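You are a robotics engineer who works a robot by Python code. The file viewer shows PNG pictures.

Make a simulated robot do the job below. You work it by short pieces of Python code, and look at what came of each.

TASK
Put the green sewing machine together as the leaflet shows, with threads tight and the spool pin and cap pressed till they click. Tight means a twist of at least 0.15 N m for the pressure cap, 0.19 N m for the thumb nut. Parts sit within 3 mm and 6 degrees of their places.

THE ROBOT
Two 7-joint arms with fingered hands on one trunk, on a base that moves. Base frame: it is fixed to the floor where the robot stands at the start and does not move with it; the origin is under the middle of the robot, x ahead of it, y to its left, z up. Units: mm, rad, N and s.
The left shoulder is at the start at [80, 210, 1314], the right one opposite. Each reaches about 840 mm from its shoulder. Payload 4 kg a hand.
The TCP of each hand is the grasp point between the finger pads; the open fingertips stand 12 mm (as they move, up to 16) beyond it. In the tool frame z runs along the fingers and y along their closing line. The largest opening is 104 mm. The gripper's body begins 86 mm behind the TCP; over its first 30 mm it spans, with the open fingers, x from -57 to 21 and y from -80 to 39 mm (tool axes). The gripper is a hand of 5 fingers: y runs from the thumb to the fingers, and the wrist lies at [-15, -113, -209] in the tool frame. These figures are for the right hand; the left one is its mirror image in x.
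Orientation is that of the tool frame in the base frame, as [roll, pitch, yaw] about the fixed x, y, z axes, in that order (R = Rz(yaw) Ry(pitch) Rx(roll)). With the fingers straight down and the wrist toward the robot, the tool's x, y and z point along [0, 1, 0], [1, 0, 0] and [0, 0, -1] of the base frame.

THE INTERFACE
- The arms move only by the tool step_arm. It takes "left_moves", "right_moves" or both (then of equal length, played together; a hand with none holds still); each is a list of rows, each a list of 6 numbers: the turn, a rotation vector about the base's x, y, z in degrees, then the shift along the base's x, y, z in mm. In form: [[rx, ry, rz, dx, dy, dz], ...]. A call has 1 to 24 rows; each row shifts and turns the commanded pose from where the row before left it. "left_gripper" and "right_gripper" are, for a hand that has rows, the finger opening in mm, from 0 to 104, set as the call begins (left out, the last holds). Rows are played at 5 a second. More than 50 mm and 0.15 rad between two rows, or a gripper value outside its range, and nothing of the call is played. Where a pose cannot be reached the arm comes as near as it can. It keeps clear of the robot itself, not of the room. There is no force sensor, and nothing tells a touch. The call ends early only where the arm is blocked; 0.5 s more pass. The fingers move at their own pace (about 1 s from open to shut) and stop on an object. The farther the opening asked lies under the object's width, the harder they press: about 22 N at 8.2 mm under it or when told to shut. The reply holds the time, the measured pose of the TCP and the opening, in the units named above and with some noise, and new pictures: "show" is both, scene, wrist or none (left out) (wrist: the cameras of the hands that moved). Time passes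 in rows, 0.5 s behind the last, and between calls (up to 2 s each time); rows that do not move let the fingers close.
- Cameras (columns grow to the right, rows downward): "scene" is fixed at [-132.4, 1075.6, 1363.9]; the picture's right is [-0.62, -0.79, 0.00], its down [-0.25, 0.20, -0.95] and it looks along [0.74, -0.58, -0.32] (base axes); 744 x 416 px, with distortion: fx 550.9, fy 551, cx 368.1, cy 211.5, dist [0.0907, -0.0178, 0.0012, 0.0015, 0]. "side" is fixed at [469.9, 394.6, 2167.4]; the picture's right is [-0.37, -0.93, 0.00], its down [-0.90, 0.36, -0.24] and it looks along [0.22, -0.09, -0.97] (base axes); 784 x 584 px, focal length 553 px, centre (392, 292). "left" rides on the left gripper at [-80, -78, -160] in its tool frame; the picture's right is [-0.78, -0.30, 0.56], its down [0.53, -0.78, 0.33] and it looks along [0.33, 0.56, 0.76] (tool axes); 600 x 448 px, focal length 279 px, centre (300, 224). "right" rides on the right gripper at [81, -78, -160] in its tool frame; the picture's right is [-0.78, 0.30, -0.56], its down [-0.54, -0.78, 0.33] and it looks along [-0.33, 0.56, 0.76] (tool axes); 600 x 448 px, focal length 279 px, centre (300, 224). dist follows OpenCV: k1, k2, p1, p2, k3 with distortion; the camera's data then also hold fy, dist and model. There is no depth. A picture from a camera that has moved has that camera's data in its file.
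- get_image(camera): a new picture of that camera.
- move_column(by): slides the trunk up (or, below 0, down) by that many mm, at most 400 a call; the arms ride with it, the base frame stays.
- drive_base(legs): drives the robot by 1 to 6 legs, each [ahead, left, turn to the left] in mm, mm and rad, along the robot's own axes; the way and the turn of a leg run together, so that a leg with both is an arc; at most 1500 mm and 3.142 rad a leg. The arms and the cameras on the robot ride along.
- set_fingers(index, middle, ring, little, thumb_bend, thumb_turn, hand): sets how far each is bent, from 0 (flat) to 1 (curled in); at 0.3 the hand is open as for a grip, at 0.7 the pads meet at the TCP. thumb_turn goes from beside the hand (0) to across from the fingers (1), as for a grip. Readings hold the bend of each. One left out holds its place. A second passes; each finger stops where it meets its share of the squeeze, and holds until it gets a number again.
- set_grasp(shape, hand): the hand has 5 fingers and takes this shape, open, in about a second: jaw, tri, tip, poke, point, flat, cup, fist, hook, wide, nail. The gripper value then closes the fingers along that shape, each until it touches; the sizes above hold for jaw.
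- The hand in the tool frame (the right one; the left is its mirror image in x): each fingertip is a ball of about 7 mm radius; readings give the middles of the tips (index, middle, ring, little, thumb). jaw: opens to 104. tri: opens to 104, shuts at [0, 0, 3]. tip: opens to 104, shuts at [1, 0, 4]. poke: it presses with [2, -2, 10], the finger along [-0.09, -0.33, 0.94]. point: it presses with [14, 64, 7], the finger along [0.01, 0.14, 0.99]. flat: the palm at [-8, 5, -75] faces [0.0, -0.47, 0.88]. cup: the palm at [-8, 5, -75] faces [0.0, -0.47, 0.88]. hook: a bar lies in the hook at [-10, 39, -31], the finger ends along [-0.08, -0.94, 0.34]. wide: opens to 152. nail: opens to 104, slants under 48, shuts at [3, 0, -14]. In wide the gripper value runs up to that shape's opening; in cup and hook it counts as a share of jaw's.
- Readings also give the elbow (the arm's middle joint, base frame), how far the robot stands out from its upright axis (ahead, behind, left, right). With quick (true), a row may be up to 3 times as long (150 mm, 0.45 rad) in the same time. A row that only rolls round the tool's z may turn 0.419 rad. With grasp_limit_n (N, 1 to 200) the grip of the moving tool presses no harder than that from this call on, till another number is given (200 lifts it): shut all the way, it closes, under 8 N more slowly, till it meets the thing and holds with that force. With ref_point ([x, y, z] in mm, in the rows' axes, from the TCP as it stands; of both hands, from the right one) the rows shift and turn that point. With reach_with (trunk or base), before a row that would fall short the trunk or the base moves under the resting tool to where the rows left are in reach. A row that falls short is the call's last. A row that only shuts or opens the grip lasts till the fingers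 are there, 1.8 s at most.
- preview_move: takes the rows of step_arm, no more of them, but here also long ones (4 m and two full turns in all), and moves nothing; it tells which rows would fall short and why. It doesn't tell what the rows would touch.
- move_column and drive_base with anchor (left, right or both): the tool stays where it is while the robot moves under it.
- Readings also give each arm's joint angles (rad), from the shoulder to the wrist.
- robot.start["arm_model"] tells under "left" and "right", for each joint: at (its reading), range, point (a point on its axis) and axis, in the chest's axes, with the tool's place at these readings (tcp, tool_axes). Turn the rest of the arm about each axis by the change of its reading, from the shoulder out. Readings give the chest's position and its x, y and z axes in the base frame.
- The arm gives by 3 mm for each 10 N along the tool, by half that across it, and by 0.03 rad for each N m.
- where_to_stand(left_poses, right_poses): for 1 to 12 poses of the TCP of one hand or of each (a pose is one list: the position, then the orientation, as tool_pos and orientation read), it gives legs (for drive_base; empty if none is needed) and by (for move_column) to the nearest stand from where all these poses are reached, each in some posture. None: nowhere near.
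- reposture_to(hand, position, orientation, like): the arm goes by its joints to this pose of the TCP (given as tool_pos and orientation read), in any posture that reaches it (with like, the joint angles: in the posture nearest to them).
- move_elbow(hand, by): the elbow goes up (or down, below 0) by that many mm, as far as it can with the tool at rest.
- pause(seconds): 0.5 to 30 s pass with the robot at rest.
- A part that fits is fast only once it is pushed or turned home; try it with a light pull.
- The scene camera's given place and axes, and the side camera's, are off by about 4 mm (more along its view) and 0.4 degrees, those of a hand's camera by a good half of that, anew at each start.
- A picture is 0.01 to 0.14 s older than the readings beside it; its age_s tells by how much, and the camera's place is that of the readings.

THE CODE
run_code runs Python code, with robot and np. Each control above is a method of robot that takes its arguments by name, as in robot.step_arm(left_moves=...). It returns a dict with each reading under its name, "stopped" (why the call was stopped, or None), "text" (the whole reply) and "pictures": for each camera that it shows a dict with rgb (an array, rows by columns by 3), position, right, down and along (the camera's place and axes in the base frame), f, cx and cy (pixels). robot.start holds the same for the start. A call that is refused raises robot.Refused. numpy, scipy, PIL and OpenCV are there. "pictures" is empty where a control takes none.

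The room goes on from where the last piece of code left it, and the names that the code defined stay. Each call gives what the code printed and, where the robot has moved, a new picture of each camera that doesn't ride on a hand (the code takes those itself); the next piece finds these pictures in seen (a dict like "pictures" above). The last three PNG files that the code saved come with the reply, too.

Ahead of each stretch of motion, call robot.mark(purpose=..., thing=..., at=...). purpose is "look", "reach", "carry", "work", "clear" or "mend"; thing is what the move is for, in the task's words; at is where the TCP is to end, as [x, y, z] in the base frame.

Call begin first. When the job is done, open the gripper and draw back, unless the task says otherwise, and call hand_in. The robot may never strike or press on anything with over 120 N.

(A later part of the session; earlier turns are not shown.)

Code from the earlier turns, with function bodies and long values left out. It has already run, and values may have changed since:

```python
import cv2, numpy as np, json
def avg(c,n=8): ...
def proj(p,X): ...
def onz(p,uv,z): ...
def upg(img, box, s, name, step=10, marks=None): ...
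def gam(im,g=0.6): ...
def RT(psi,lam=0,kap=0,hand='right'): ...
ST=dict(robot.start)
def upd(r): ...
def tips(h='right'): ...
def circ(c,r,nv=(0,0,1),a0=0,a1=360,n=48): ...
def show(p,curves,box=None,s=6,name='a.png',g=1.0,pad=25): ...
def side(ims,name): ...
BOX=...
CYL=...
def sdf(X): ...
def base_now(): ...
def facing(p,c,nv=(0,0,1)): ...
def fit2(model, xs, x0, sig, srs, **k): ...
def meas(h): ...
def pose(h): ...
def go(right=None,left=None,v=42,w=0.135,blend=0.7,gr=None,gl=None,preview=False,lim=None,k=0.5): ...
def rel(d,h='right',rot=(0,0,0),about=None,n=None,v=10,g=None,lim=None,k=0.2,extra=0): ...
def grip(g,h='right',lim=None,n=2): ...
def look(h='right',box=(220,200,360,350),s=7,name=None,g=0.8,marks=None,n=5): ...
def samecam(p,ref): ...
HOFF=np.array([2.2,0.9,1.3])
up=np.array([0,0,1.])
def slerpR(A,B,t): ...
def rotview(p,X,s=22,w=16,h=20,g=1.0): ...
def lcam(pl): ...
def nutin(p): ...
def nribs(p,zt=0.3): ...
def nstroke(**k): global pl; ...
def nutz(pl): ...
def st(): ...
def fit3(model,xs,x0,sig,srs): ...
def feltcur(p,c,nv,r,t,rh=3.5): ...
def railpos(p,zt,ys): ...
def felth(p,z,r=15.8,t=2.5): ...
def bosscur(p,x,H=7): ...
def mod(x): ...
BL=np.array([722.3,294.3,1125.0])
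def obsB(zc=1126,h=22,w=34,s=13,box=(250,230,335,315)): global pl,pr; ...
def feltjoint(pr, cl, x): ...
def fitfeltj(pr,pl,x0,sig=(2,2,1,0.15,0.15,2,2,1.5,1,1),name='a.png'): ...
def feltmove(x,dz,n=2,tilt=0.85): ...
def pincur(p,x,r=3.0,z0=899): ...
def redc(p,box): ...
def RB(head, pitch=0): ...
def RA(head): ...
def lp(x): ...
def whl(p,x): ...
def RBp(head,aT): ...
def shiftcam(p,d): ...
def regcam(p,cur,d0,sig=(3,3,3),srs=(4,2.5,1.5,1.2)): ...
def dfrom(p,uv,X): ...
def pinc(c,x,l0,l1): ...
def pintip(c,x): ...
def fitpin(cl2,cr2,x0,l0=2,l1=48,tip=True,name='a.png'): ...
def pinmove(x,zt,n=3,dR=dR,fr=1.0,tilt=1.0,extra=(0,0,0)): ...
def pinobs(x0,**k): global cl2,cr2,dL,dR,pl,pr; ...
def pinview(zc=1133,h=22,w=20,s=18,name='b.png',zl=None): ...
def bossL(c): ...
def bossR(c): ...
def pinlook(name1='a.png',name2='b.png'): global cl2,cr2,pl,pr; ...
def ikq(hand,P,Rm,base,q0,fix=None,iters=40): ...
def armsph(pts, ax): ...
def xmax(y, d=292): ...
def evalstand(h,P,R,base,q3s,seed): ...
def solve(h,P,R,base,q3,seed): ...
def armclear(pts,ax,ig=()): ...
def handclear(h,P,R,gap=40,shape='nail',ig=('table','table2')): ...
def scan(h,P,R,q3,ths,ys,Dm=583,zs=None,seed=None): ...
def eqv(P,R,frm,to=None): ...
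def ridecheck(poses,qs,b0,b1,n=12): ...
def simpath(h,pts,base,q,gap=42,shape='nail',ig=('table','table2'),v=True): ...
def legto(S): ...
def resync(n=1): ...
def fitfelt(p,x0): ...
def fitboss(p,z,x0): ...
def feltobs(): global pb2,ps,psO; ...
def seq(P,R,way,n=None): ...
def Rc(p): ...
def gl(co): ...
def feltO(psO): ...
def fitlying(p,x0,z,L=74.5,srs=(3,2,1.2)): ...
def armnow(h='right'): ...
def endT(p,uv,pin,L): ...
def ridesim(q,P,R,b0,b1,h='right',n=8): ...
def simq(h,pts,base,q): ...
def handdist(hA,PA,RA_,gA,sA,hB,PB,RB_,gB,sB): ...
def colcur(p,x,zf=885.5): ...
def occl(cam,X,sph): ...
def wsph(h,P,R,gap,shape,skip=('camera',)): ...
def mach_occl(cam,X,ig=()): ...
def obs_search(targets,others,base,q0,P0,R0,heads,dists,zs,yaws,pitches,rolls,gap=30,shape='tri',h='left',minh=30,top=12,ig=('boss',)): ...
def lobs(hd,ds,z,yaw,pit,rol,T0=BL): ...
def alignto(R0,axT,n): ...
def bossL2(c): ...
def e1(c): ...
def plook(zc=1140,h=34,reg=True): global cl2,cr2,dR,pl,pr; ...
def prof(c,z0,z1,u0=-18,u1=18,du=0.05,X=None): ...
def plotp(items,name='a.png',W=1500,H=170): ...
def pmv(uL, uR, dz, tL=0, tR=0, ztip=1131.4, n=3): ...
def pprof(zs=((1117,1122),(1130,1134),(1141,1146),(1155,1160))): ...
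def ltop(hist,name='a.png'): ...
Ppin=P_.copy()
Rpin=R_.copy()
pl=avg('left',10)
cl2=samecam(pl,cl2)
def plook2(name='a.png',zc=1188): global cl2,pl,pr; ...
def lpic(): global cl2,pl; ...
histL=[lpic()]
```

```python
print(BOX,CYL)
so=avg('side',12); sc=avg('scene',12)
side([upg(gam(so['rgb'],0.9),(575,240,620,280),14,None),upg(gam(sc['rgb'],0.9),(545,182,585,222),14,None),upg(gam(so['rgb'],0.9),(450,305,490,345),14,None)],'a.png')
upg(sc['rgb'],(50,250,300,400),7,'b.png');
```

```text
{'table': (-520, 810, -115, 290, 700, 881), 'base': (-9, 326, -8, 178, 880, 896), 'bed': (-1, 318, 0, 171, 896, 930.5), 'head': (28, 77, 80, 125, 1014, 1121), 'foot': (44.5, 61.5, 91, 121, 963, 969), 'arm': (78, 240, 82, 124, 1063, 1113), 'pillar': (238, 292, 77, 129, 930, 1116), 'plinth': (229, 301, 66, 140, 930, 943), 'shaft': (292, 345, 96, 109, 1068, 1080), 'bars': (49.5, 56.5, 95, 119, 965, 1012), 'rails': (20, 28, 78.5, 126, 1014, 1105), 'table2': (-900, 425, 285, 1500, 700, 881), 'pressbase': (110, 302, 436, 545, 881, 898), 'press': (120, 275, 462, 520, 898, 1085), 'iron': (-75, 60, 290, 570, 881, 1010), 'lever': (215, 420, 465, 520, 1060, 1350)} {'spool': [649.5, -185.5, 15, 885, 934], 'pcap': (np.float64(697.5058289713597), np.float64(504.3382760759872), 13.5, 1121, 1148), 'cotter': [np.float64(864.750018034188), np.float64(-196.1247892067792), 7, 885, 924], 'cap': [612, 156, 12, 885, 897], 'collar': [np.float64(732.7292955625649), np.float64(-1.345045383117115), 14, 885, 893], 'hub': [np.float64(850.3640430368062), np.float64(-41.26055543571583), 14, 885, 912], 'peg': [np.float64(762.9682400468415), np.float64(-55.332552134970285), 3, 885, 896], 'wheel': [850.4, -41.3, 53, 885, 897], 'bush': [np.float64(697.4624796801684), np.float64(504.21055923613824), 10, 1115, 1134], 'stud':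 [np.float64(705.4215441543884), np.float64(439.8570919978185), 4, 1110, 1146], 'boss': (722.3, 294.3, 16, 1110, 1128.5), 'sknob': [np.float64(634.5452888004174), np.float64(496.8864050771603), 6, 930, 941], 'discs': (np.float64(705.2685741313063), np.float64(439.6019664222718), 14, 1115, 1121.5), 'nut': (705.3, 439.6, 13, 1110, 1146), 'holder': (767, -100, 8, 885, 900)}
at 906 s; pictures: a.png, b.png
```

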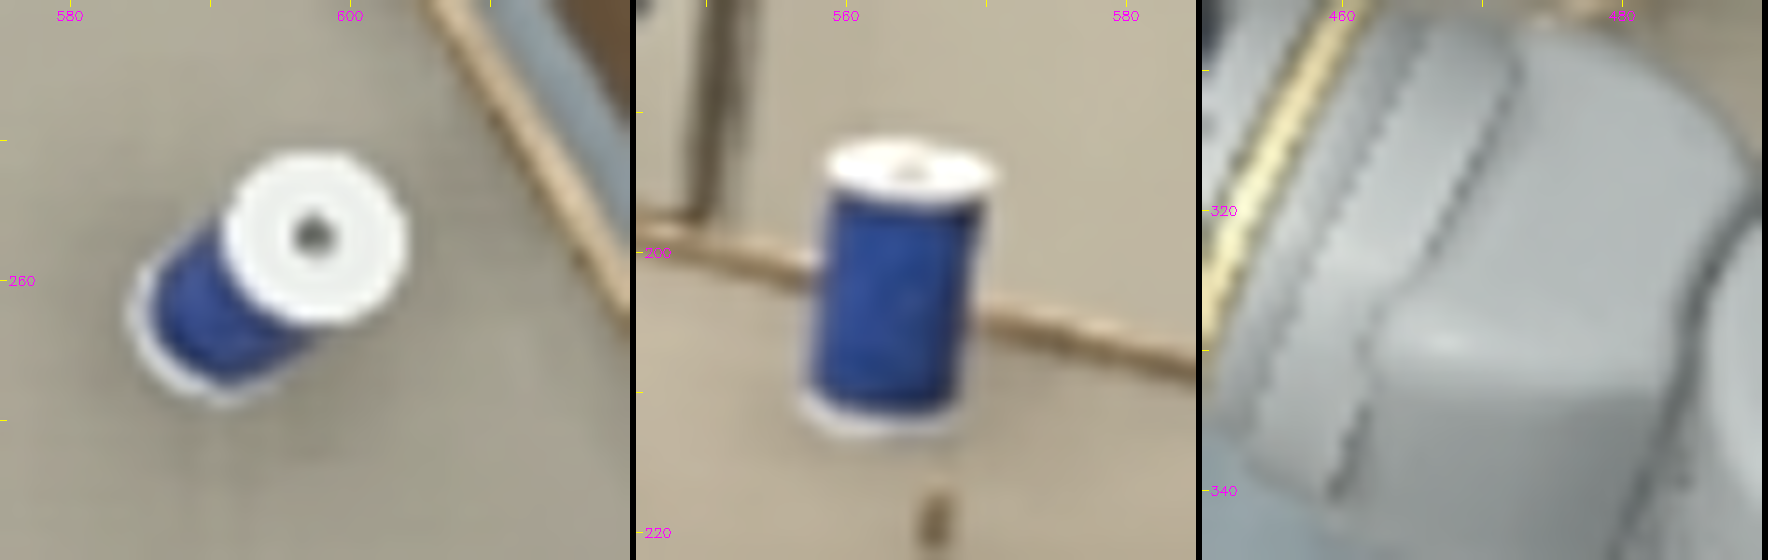

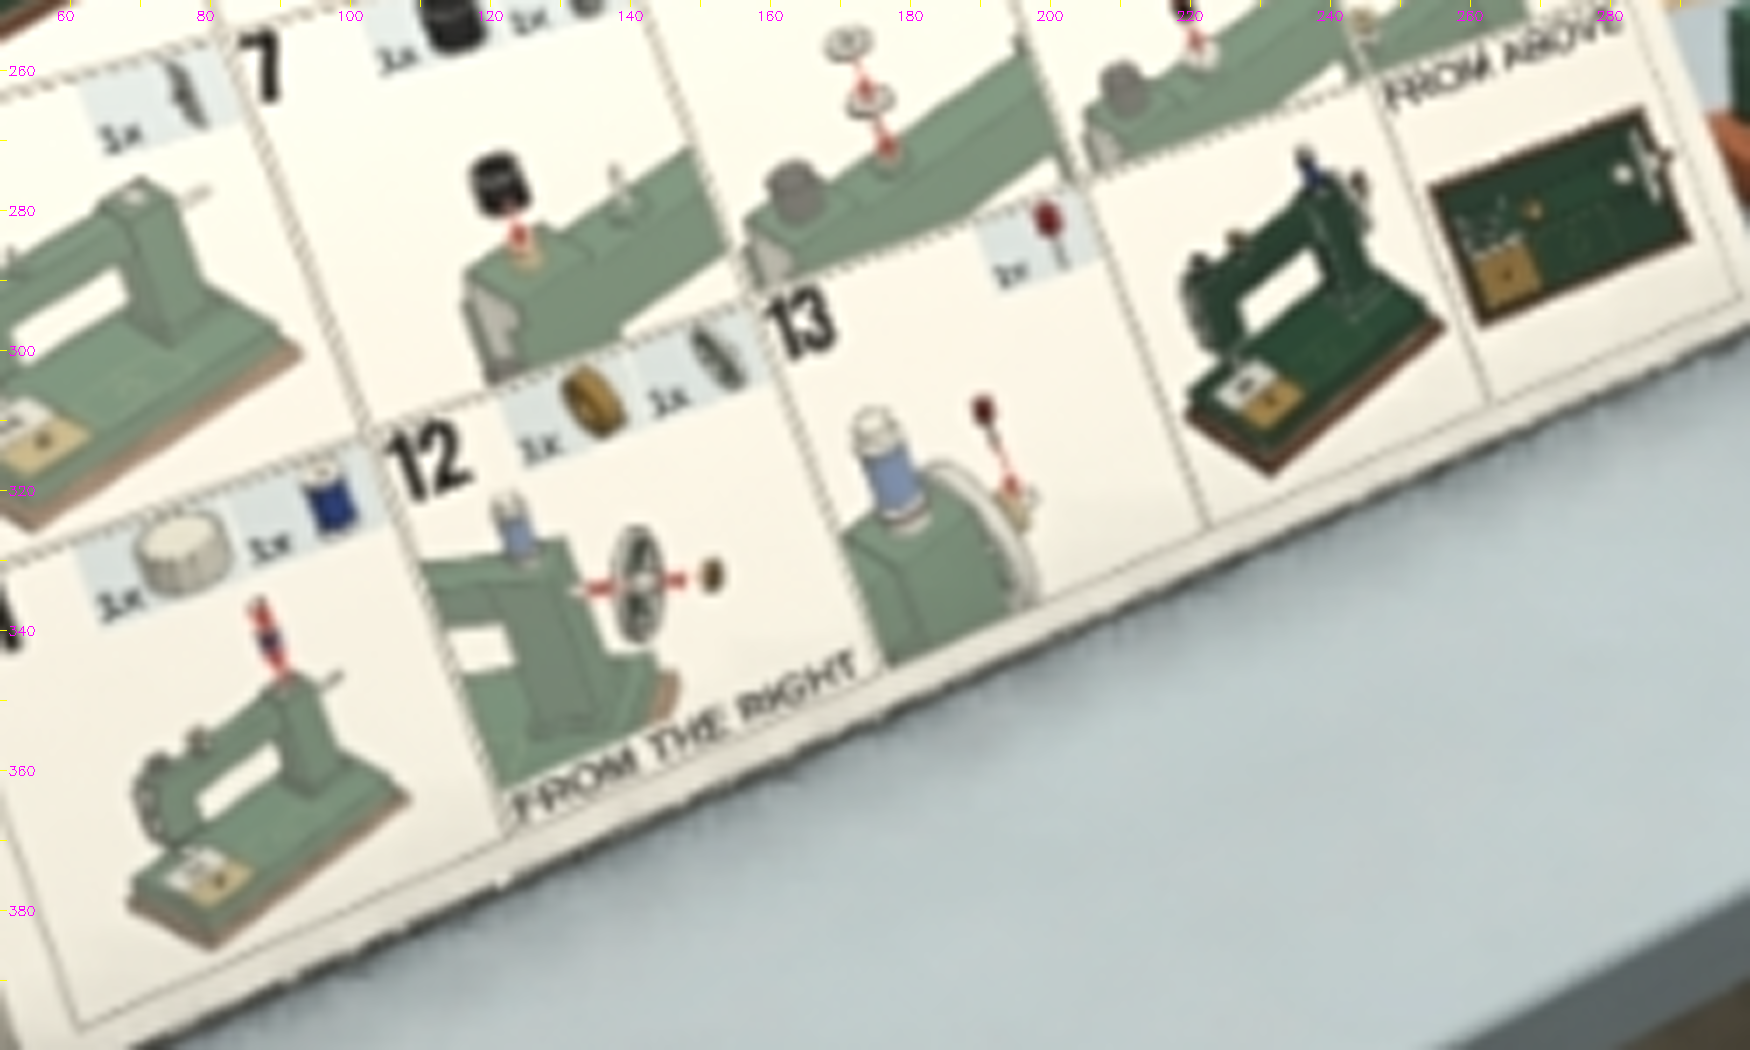

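```python
CYL['pin']=(722.3,294.3,3.2,1120,1191)
b=base_now(); P_,R_=pose('right')
Sp=np.array([647.0,-186.0,929.5]); Gt=np.array([2,1.75,0.])
psiS=20; RS=RT(psiS); PS=Sp-RS@Gt
wS=[(P_+[-32,-8,8],R_,20),(np.array([650,120,1150.]),slerpR(R_,RS,0.35)),(PS+[0,10,75],RS)]
pts=seq(P_,R_,wS); print(len(pts)); q=simpath('right',pts[1:],b,ST['right_joint angles'],gap=30,shape='nail',ig=('pin',)); simq('right',pts,b,ST['right_joint angles'])
print([handclear('right',P,R,30,'nail')[0] for P,R in pts])
q1=simpath('right',seq(*pts[-1],[(PS,RS)]),b,q,gap=45,shape='tri',ig=('spool',))
PL,RL=pose('left')
for psi in (30,45,60,75):
    RH=RT(psi); PH=np.array([722,295,1250.])-RH@Gt
    w2=[(PS+[0,0,60],RS),(np.array([690,120,1240.]),RT((psi+psiS)/2)),(PH+[-3,-20,10],RH),(PH,RH),(PH-[0,0,76],RH)]
    pts=seq(PS,RS,w2); print(psi,len(pts)); simpath('right',pts[2:],b,q1,gap=27,shape='tri',ig=('spool','pin'))
    print(handdist('right',PH,RH,27,'tri','left',PL,RL,30,'tri')[:1],handdist('right',PH-[0,0,76],RH,45,'tri','left',PL,RL,30,'tri')[:1])
```

```text
18
arm (125.7, 'j7', 'pillar', 0) hand (40.6, 'index', 'boss', 0) ikerr 0.0001 margin 0.29 q [ 1.48  0.94 -1.41  1.73  1.1  -1.17 -0.23] elb [ 260. -285. 1134.]
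  max step [0.13 0.05 0.03 0.11 0.13 0.08 0.03] q1max 1.49 q6 -1.17 -0.73
[11.9, 25.0, 32.4, 48.1, 61.5, 77.1, 100.2, 120.9, 131.0, 145.3, 163.5, 186.9, 176.9, 148.3, 121.8, 98.5, 81.9, 76.3]
arm (113.3, 'j7', 'spool', 3) hand (35.2, 'thumb', 'table', 3) ikerr 0.0 margin 0.34 q [ 1.53  0.82 -1.51  1.59  1.05 -1.02 -0.39] elb [ 246. -262. 1107.]
30 19
arm (105.9, 'j7', 'pin', 16) hand (32.6, 'thumb', 'boss', 16) ikerr 0.0001 margin 0.42 q [-0.03  1.52 -1.24  1.24  1.   -1.37  0.7 ] elb [ 556.  -54. 1293.]
[(47.2, 'index', 'others')] [(25.7, 'index', 'others')]
45 19
arm (105.9, 'j7', 'pin', 16) hand (32.6, 'thumb', 'boss', 16) ikerr 0.0001 margin 0.42 q [ 0.01  1.5  -1.2   1.21  1.14 -1.28  0.36] elb [ 555.  -66. 1286.]
[(41.8, 'index', 'others')] [(18.5, 'index', 'index')]
60 19
arm (105.8, 'j7', 'pin', 16) hand (32.6, 'thumb', 'boss', 16) ikerr 0.0001 margin 0.43 q [ 0.02  1.49 -1.16  1.12  1.31 -1.25 -0.  ] elb [ 554.  -67. 1281.]
[(38.4, 'index', 'others')] [(15.1, 'index', 'index')]
75 19
arm (105.7, 'j7', 'pin', 16) hand (32.5, 'thumb', 'boss', 16) ikerr 0.0001 margin 0.43 q [-0.01  1.49 -1.12  0.99  1.48 -1.29 -0.37] elb [ 555.  -58. 1281.]
[(37.5, 'index', 'others')] [(15.6, 'others', 'index')]
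at 906 s; pictures: none, as the robot has not moved
```

```python
robot.mark(purpose='clear',thing='spool pin',at=[697,290,1178])
rel((0,0,-1.5),n=2,g=30,lim=200,k=0)
robot.mark(purpose='reach',thing='spool',at=[float(x) for x in PS])
go(right=wS,v=42,w=0.135,blend=1.0)
upd(robot.set_grasp(shape='tri',hand='right'))
pr=look('right',n=10); so=avg('side',10)
top=np.array([647.0,-186.0,933.7])
side([show(pr,[circ(top,14.5,up,0,360,24),circ(top-48.7*up,14.5,up,0,360,24)],s=7,name=None,pad=30),upg(gam(so['rgb'],0.9),(445,305,490,350),14,None)],'a.png')
```

```text
est [ 729.6  297.8 1168.5] dev [-0.2 -1.2  0.6] [-0.18 -0.13 -0.08] gap 29.9
right n 18 at [ 647.6 -179.9 1005.9] err [ 1.5 -1.5  1.4] [ 0.13 -0.11  0.09] gap 29.9 q [ 1.48  0.94 -1.4   1.73  1.11 -1.17 -0.24] elb [ 259. -284. 1135.]
at 913 s; pictures: scene, side, a.png
```

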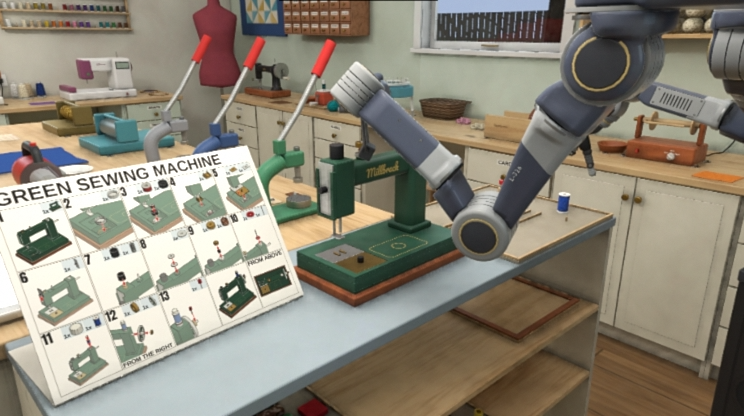

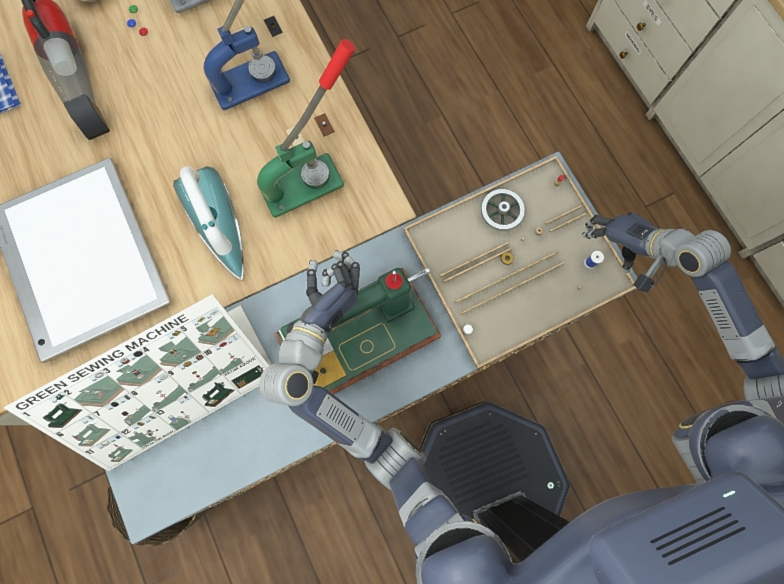

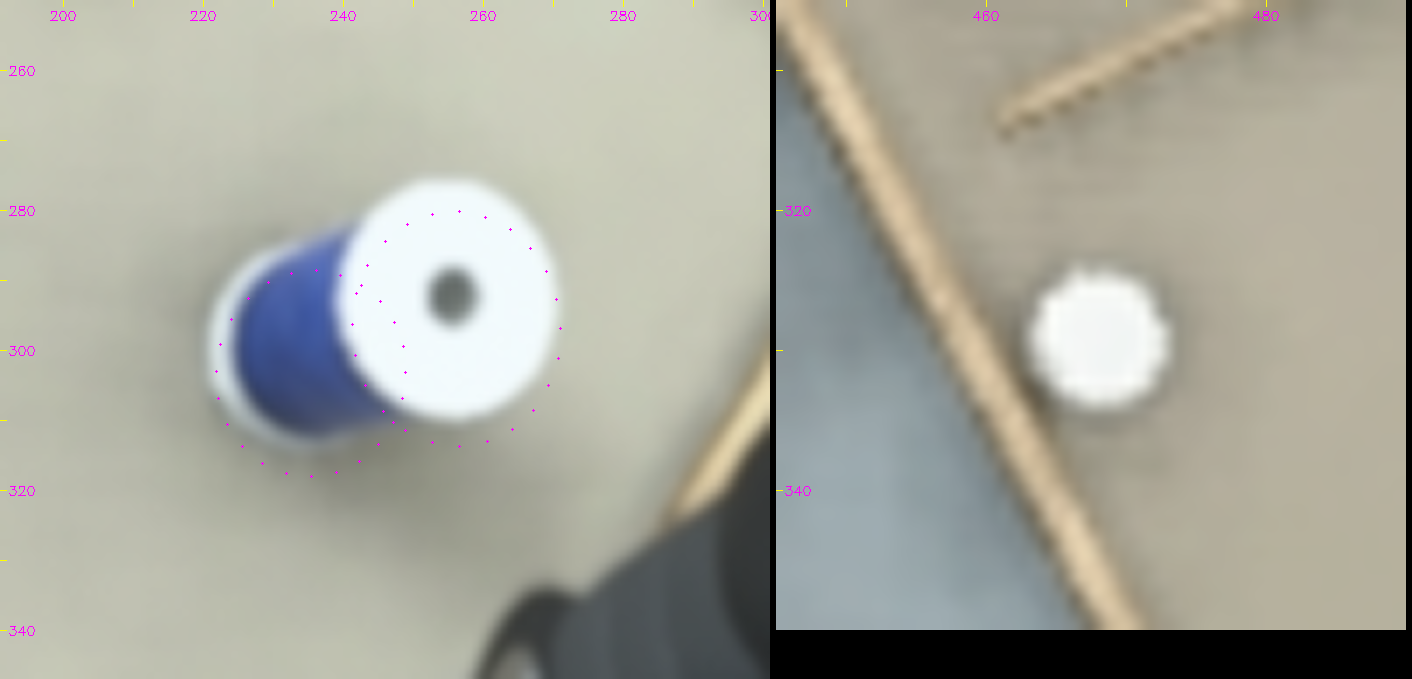

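```python
for z in (931,933.7,936,938): print(z,onz(pr,np.array([255.6,292.3]),z).round(1))
def spm(x):
    t=np.array([x[0],x[1],936.]); f=facing(pr,t,up)
    return [(pr,circ(t,x[2],up,f+80,f+280,16)),(pr,circ(t-x[4]*up,x[2],up,f-60,f+60,10)),(pr,circ(t,x[3],up,0,360,12))]
X=onz(pr,np.array([255.6,292.3]),936)
xs=fit2(spm,[X[0],X[1],15,3.6,48],[X[0],X[1],15,3.6,48],[2,2,1,1,3],(2,1.5,1.2)); print(xs,fit2.info)
show(pr,[m[1] for m in spm(xs)],s=12,pad=12); print(pose('right')[0],meas('right')[0],tips('right'))
```

```text
931 [ 650.1 -183.3  931. ]
933.7 [ 648.9 -182.7  933.7]
936 [ 647.9 -182.2  936. ]
938 [ 647.  -181.7  938. ]
[ 647.927 -182.256   14.781    3.214   47.928] (37, 0.09)
[ 646.797 -179.206 1005.185] [ 647.159 -180.763 1005.058] [[  8.5  57.5   3. ]
 [ -8.6  51.6   5.2]
 [-25.3  -7.  -54.9]
 [-36.2  -7.9 -62.3]
 [  1.  -57.5   1.9]]
at 913 s; pictures: a.png
```

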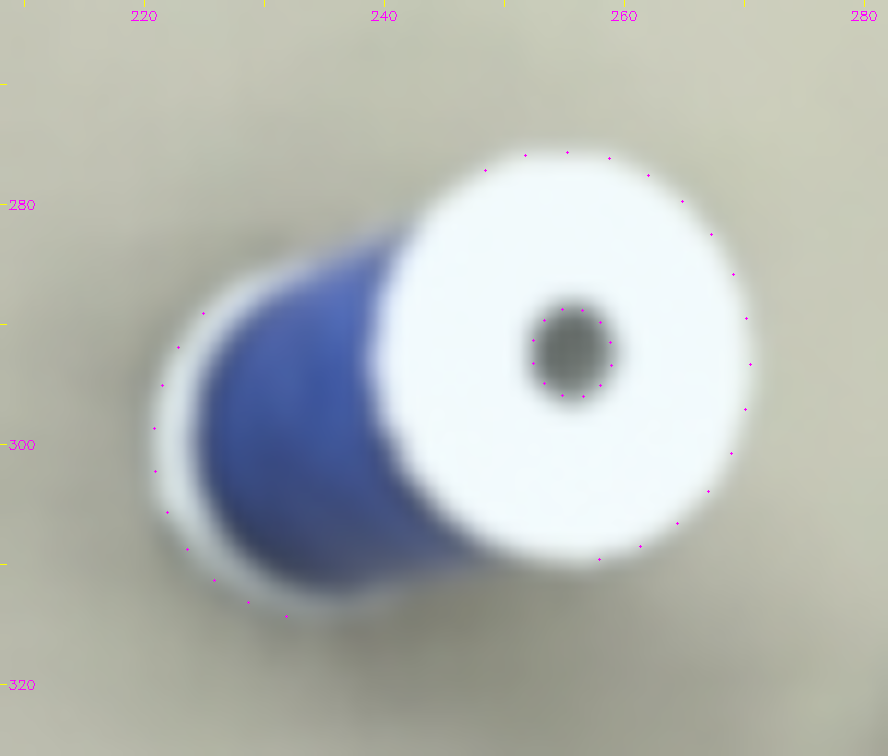

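```python
Sp=np.array([648.0,-182.4,929.5]); PS=Sp-RS@Gt
go(right=[(PS+[0,0,30],RS),(PS,RS,14)],v=22,gr=46,blend=0.8,k=0)
pr=look('right',n=10); P_,R_=pose('right'); T=tips('right'); print(T)
bal=P_+(T[[0,1,4]]+HOFF)@R_.T; print(bal.round(1))
t=np.array([648,-182.4,936.])
show(pr,[circ(t,14.8,up,0,360,24),circ(t-48*up,14.8,up,0,360,24),bal],s=8,pad=25,g=0.9);
```

```text
right n 6 at [ 647.4 -184.2  930.5] err [0.3 0.7 1. ] [ 0.04 -0.18  0.15] gap 44.6 q [ 1.52  0.81 -1.51  1.61  1.04 -1.02 -0.38] elb [ 244. -263. 1106.]
[[  8.4  30.    4.1]
 [ -9.   30.2   3.6]
 [-25.3  -7.  -54.9]
 [-36.2  -7.9 -62.3]
 [  0.2 -30.6   2.7]]
[[ 672.5 -164.3  924.1]
 [ 678.6 -180.6  924.6]
 [ 618.3 -192.8  925.5]]
at 916 s; pictures: scene, side, a.png
```

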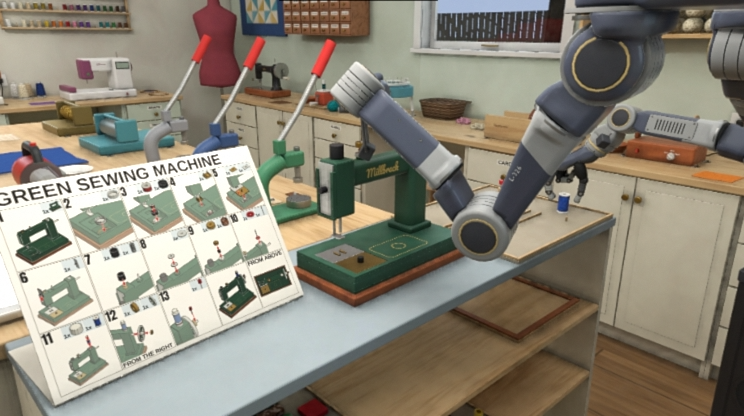

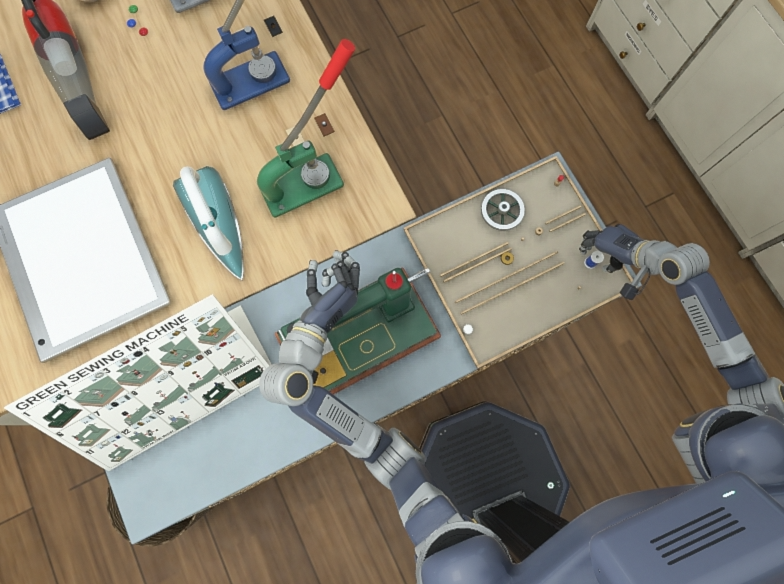

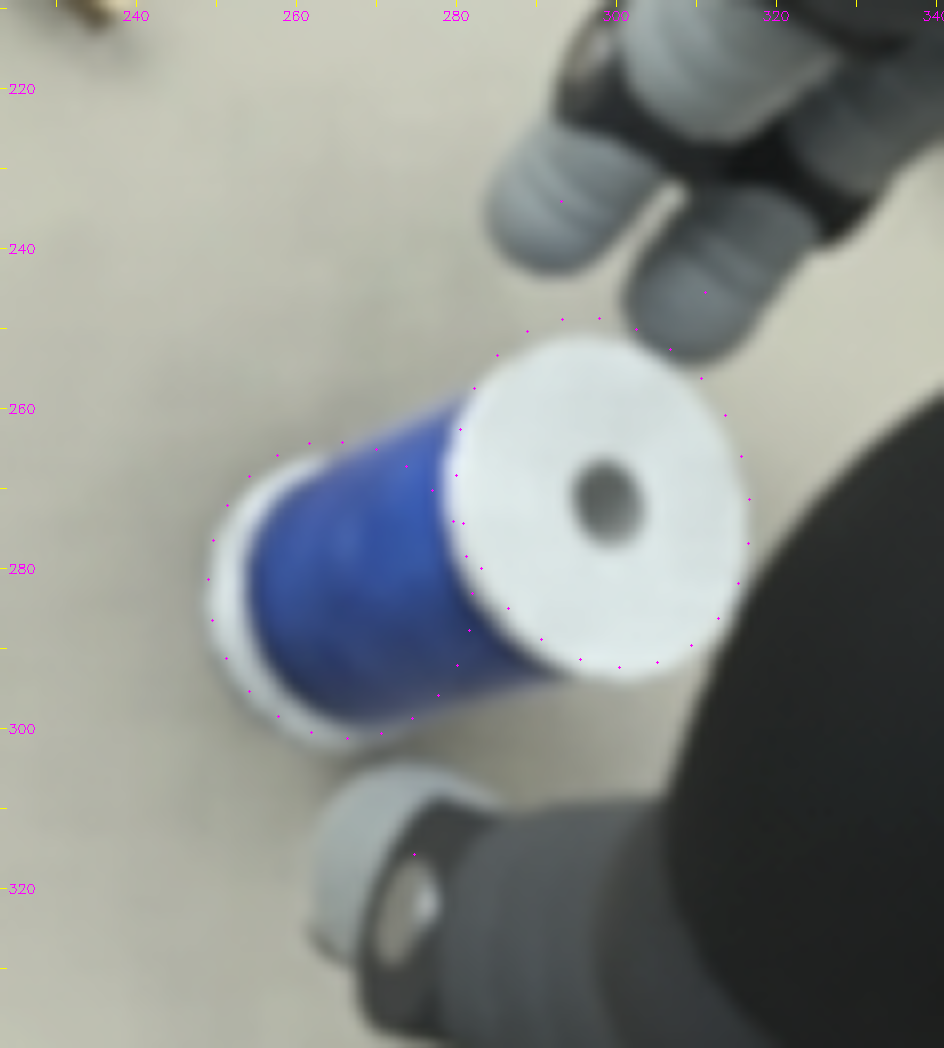

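```python
rel(RS@np.array([-0.4,-1.1,0]),n=2,g=33,k=0)
grip(18,lim=12,n=4)
pr=look('right',n=10); P_,R_=pose('right'); T=tips('right'); print(T)
bal=P_+(T[[0,1,4]]+HOFF)@R_.T
t=P_+R_@np.array([2,1.75,-6.5])
show(pr,[circ(t,14.8,up,0,360,24),circ(t-48*up,14.8,up,0,360,24),bal],s=8,pad=25,g=0.9);
```

```text
est [ 646.1 -185.6  929.5] dev [ 0.5 -0.4  0.7] [ 0.05 -0.16  0.15] gap 31.5
gap 22.4 tips [7.6, 17.0, 4.9] [0.9, -20.2, 2.9] dev [ 0.6 -0.6  0.7]
[[  7.6  17.    4.9]
 [ -8.6  16.9   3.1]
 [-24.7  -6.9 -62.9]
 [-36.2  -6.7 -68.2]
 [  0.9 -20.2   2.9]]
at 918 s; pictures: scene, side, a.png
```

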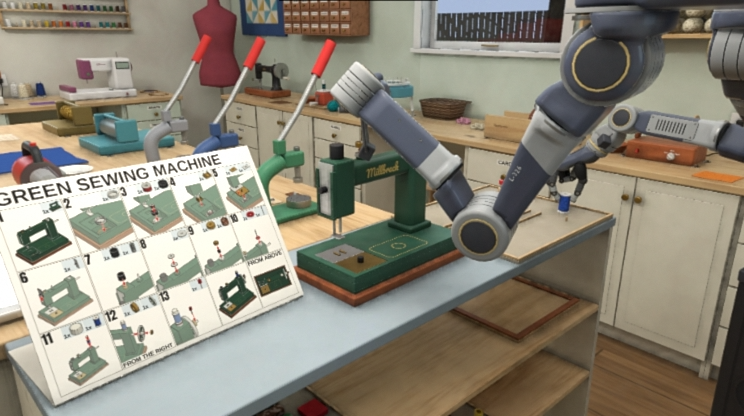

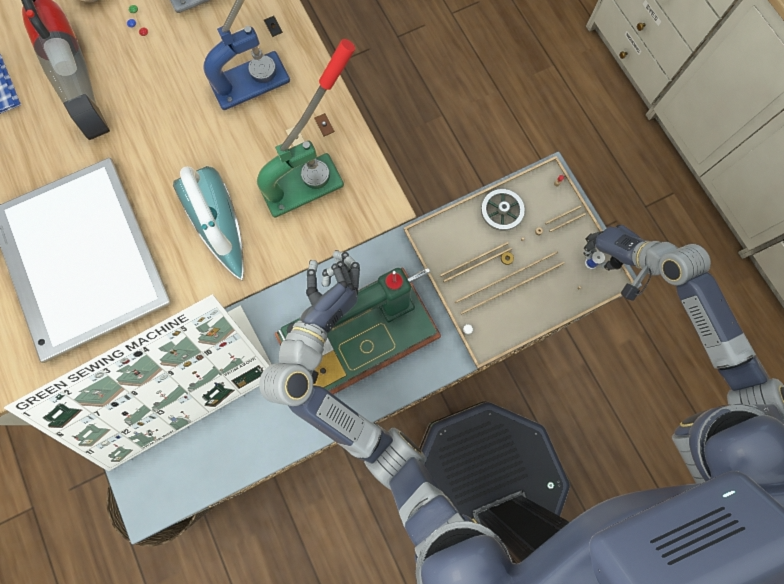

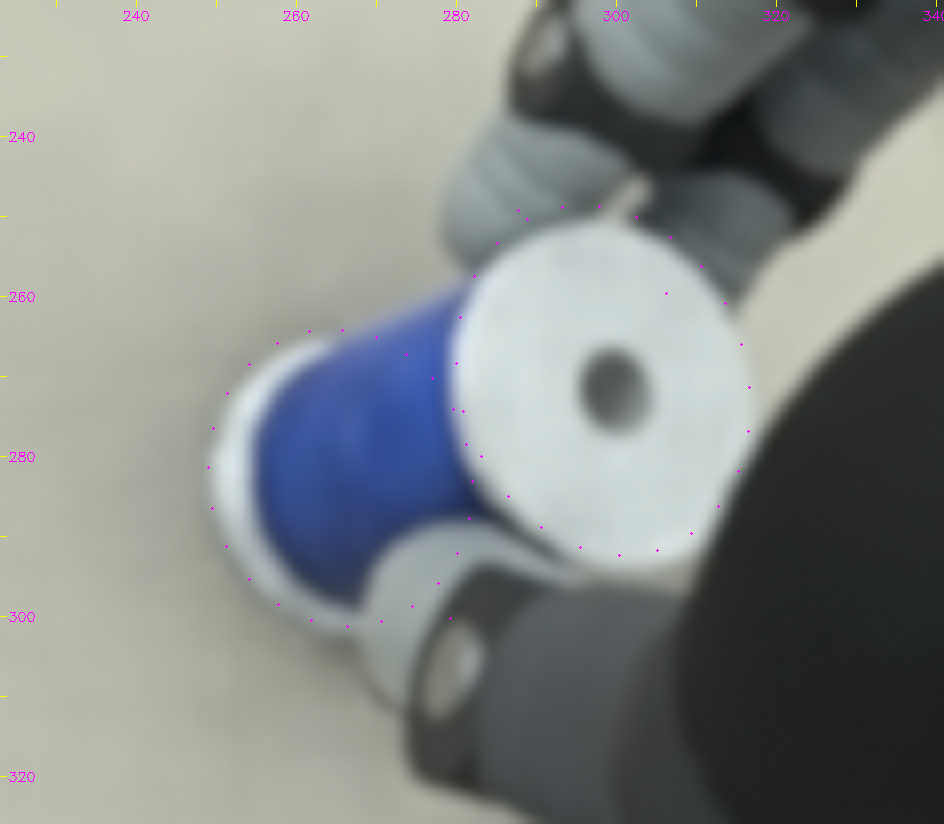

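```python
prS0=pr; P_,R_=pose('right')
RH=RT(55); PH=np.array([722.3,295,1250.])-RH@np.array([1.3,1.2,0])
robot.mark(purpose='carry',thing='spool',at=[float(PH[0]),float(PH[1]),1175.])
go(right=[(P_+[0,3,45],R_)],v=18,k=0)
pr=look('right',n=10); P_,R_=pose('right'); t=P_+R_@np.array([2,1.75,-6.5])
show(pr,[circ(t,14.8,up,0,360,24),circ(t-48*up,14.8,up,0,360,24)],s=8,pad=25,g=0.9); print(tips('right')[[0,1,4]])
```

```text
right n 4 at [ 646.8 -182.8  974.3] err [ 0.7 -0.1 -0.2] [-0.38  0.17  0.13] gap 21.5 q [ 1.5   0.88 -1.44  1.69  1.06 -1.13 -0.3 ] elb [ 254. -274. 1122.]
[[  7.6  17.    4.9]
 [ -8.8  17.6   4.2]
 [ -0.1 -19.3   2.7]]
at 920 s; pictures: scene, side, a.png
```

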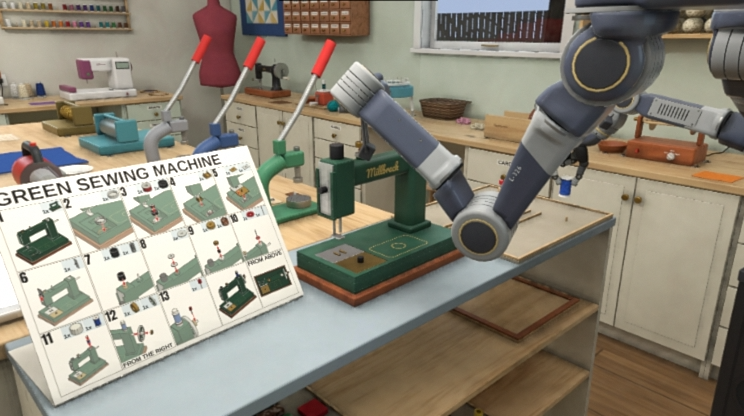

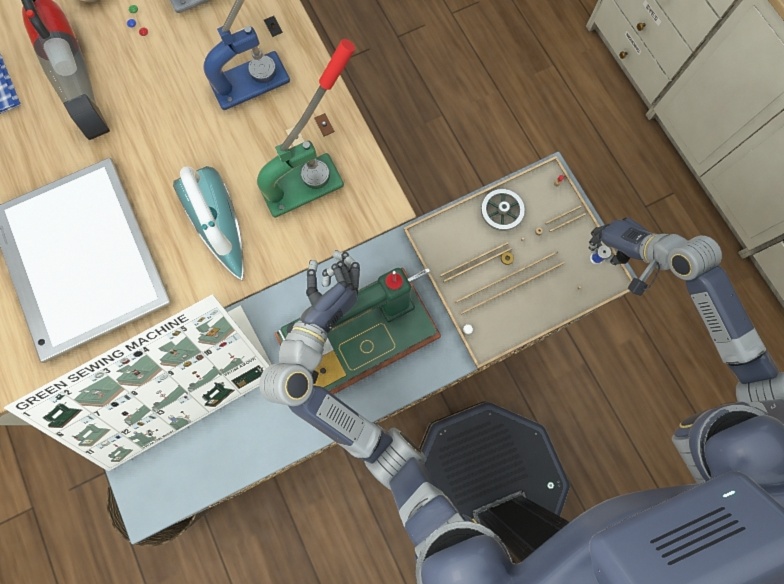

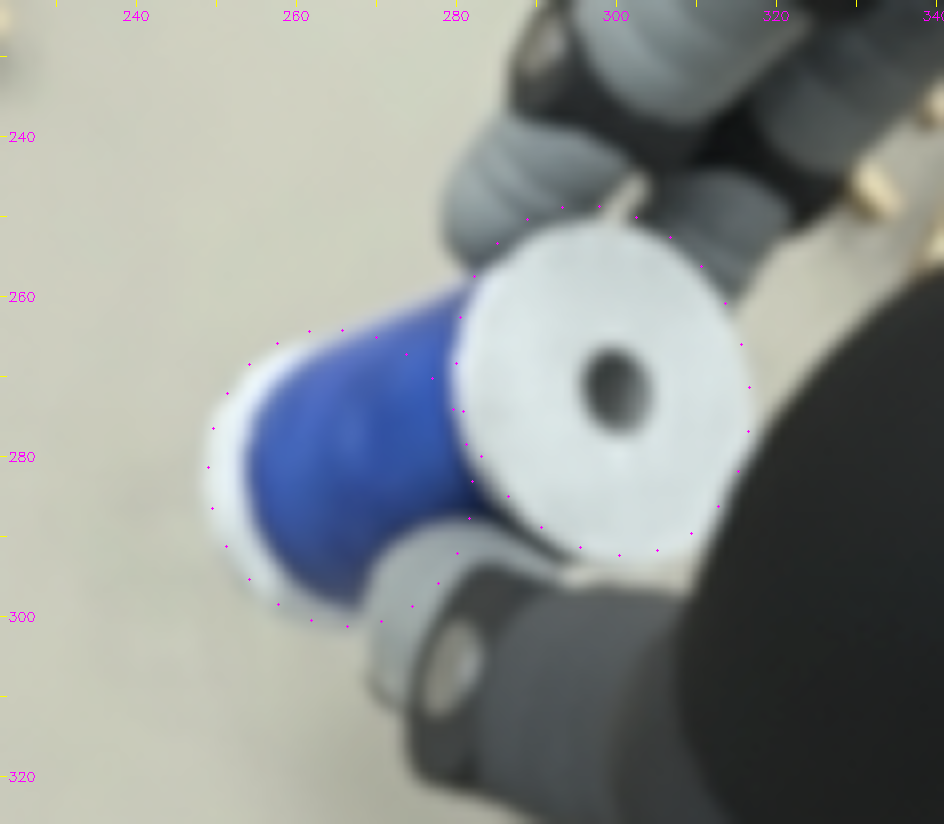

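```python
P_,R_=pose('right')
w2=[(np.array([665,-60,1130.]),RT(30)),(np.array([700,150,1250.]),RT(45)),(PH+[-2,-25,6],RH),(PH,RH,18)]
pts=seq(P_,R_,w2); simpath('right',pts,base_now(),ST['right_joint angles'],gap=27,shape='tri',ig=('spool',))
print([round(float(min(d.min() for k,d in sdf((P+R@np.array([2,2,42.]))[None]).items() if k!='spool')),0) for P,R in pts])
go(right=w2,v=40,w=0.13,blend=1.0)
pr=look('right',n=10); lpic()
side([rotview(cl2,np.r_[BL[:2],1195],s=8,w=45,h=55,g=0.8),upg(gam(pr['rgb'],0.8),(200,220,340,340),7,None)],'a.png')
```

```text
arm (163.9, 'j7', 'spool', 0) hand (48.5, 'thumb', 'pin', 16) ikerr 0.0002 margin 0.39 q [-0.02  1.65 -1.12  1.06  1.35 -1.36  0.1 ] elb [ 556.  -55. 1331.]
[63.0, 91.0, 123.0, 154.0, 185.0, 211.0, 226.0, 203.0, 177.0, 157.0, 145.0, 131.0, 93.0, 55.0, 28.0, 18.0, 17.0]
right n 18 at [ 722.   293.1 1250.9] err [-0.7 -0.2  0.9] [-0.2   0.06 -0.29] gap 21.5 q [-0.02  1.67 -1.13  1.07  1.36 -1.36  0.12] elb [ 554.  -57. 1331.]
at 924 s; pictures: scene, side, a.png
```

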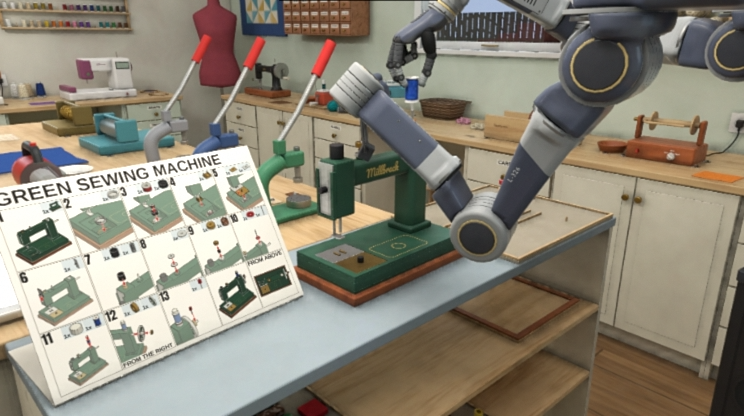

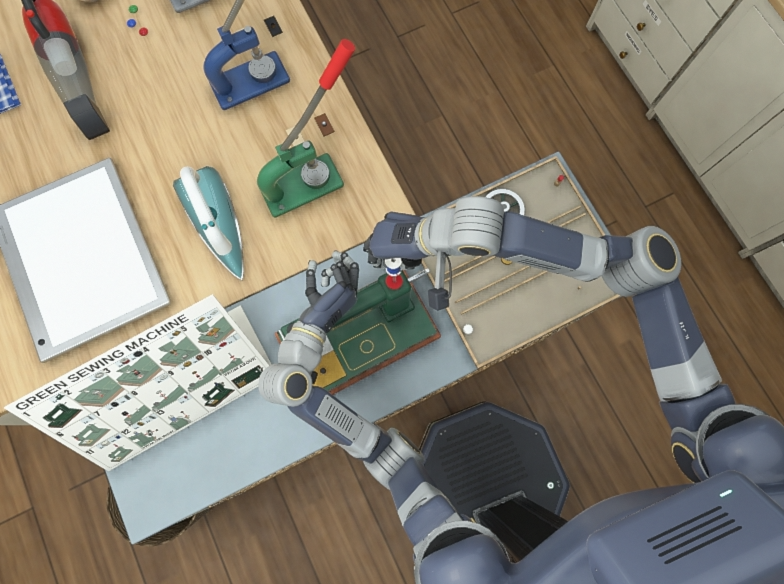

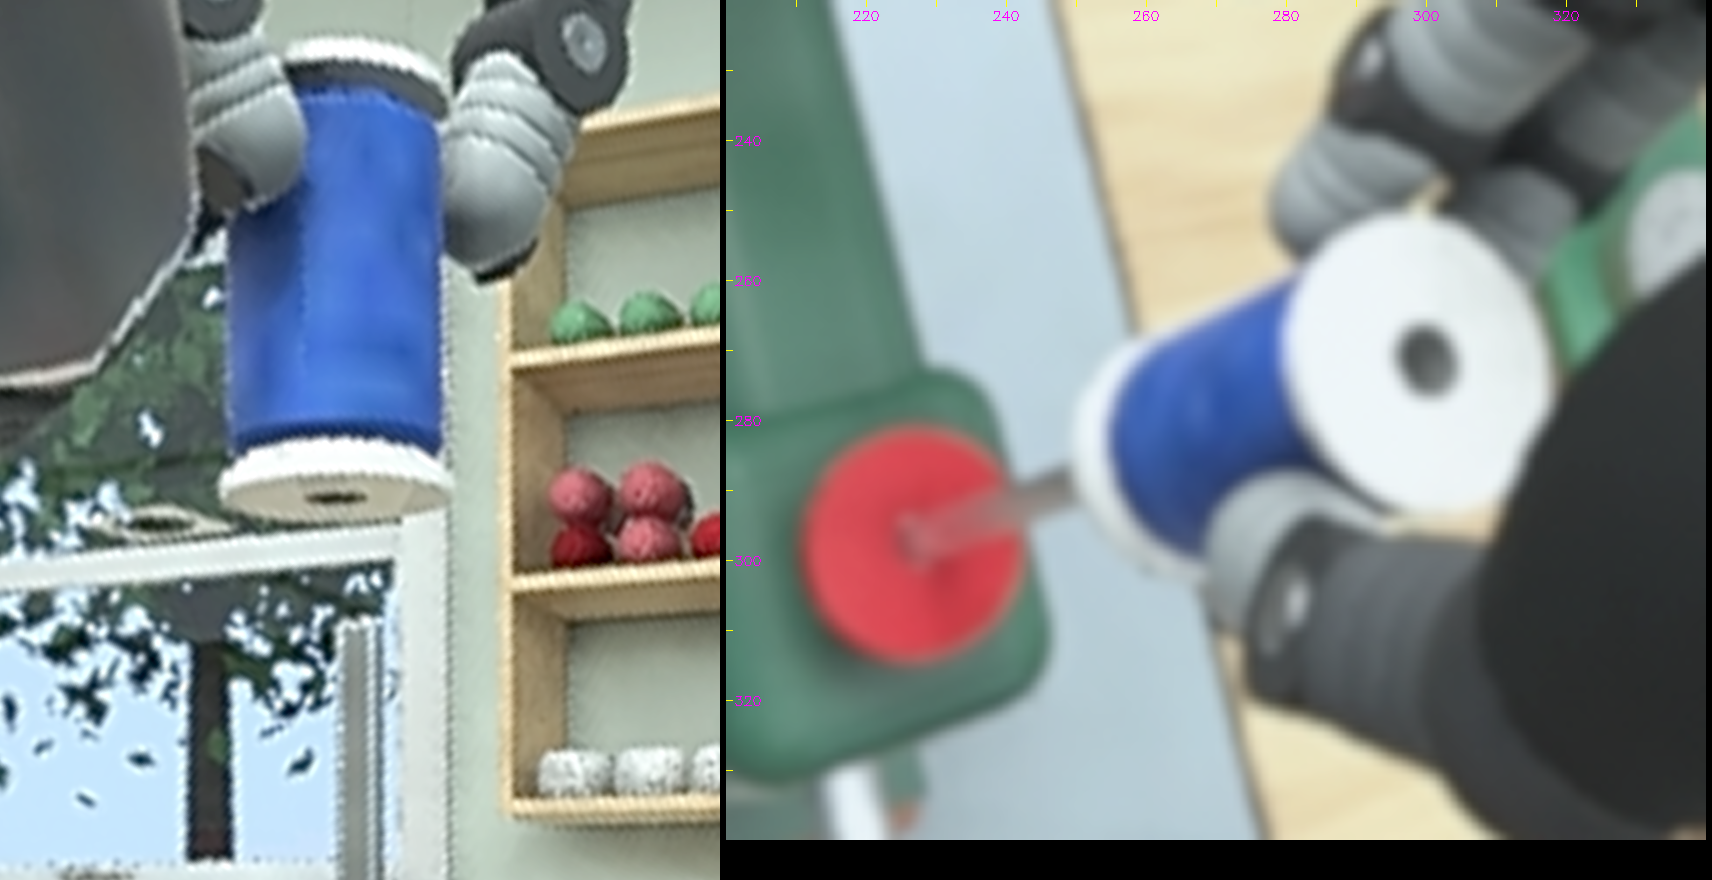

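```python
FT=np.r_[BL[:2],1127.1]
def feltR(c): return [circ(FT,15.65,up,0,360,28)]
print(proj(pr,FT[None]))
X=onz(pr,np.array([226.8,297.7]),1127.1+3); print(X)
cr2,dR=regcam(pr,feltR,np.r_[FT[:2]-X[:2],-3],sig=(2,2,0.01),srs=(2.5,1.5,1.2)); print(dR,fit2.info)
def rv2(zc=1190,h=62,w=26,s=7,name='a.png'):
    ims=[]
    for c in (cl2,cr2):
        im=rotview(c,np.r_[BL[:2],zc],s=s,w=w,h=h,g=0.85).copy()
        for xx in (-14.8,-3,3,14.8): im[::6,int((w+xx)*s)]=(255,0,255)
        ims.append(im)
    side(ims,name)
rv2(zc=1175,h=78,s=7)
it=[(*prof(cl2,1175,1184),'L pin'),(*prof(cl2,1212,1216),'L spool'),(*prof(cr2,1150,1160),'R pin'),(*prof(cr2,1166,1174),'R pin'),(*prof(cr2,1205,1209),'R flange'),(*prof(cr2,1214,1220),'R thread'),(*prof(cr2,1250,1254),'R top')]
plotp(it,'b.png',H=130); print(e1(cl2),e1(cr2))
```

```text
[[229.947 297.169]]
[ 717.8    294.113 1130.1  ]
[ 4.602 -0.104 -3.   ] (24, 0.59)
[-0.883 -0.469  0.   ] [ 0.173 -0.985  0.   ]
at 924 s; pictures: a.png, b.png
```

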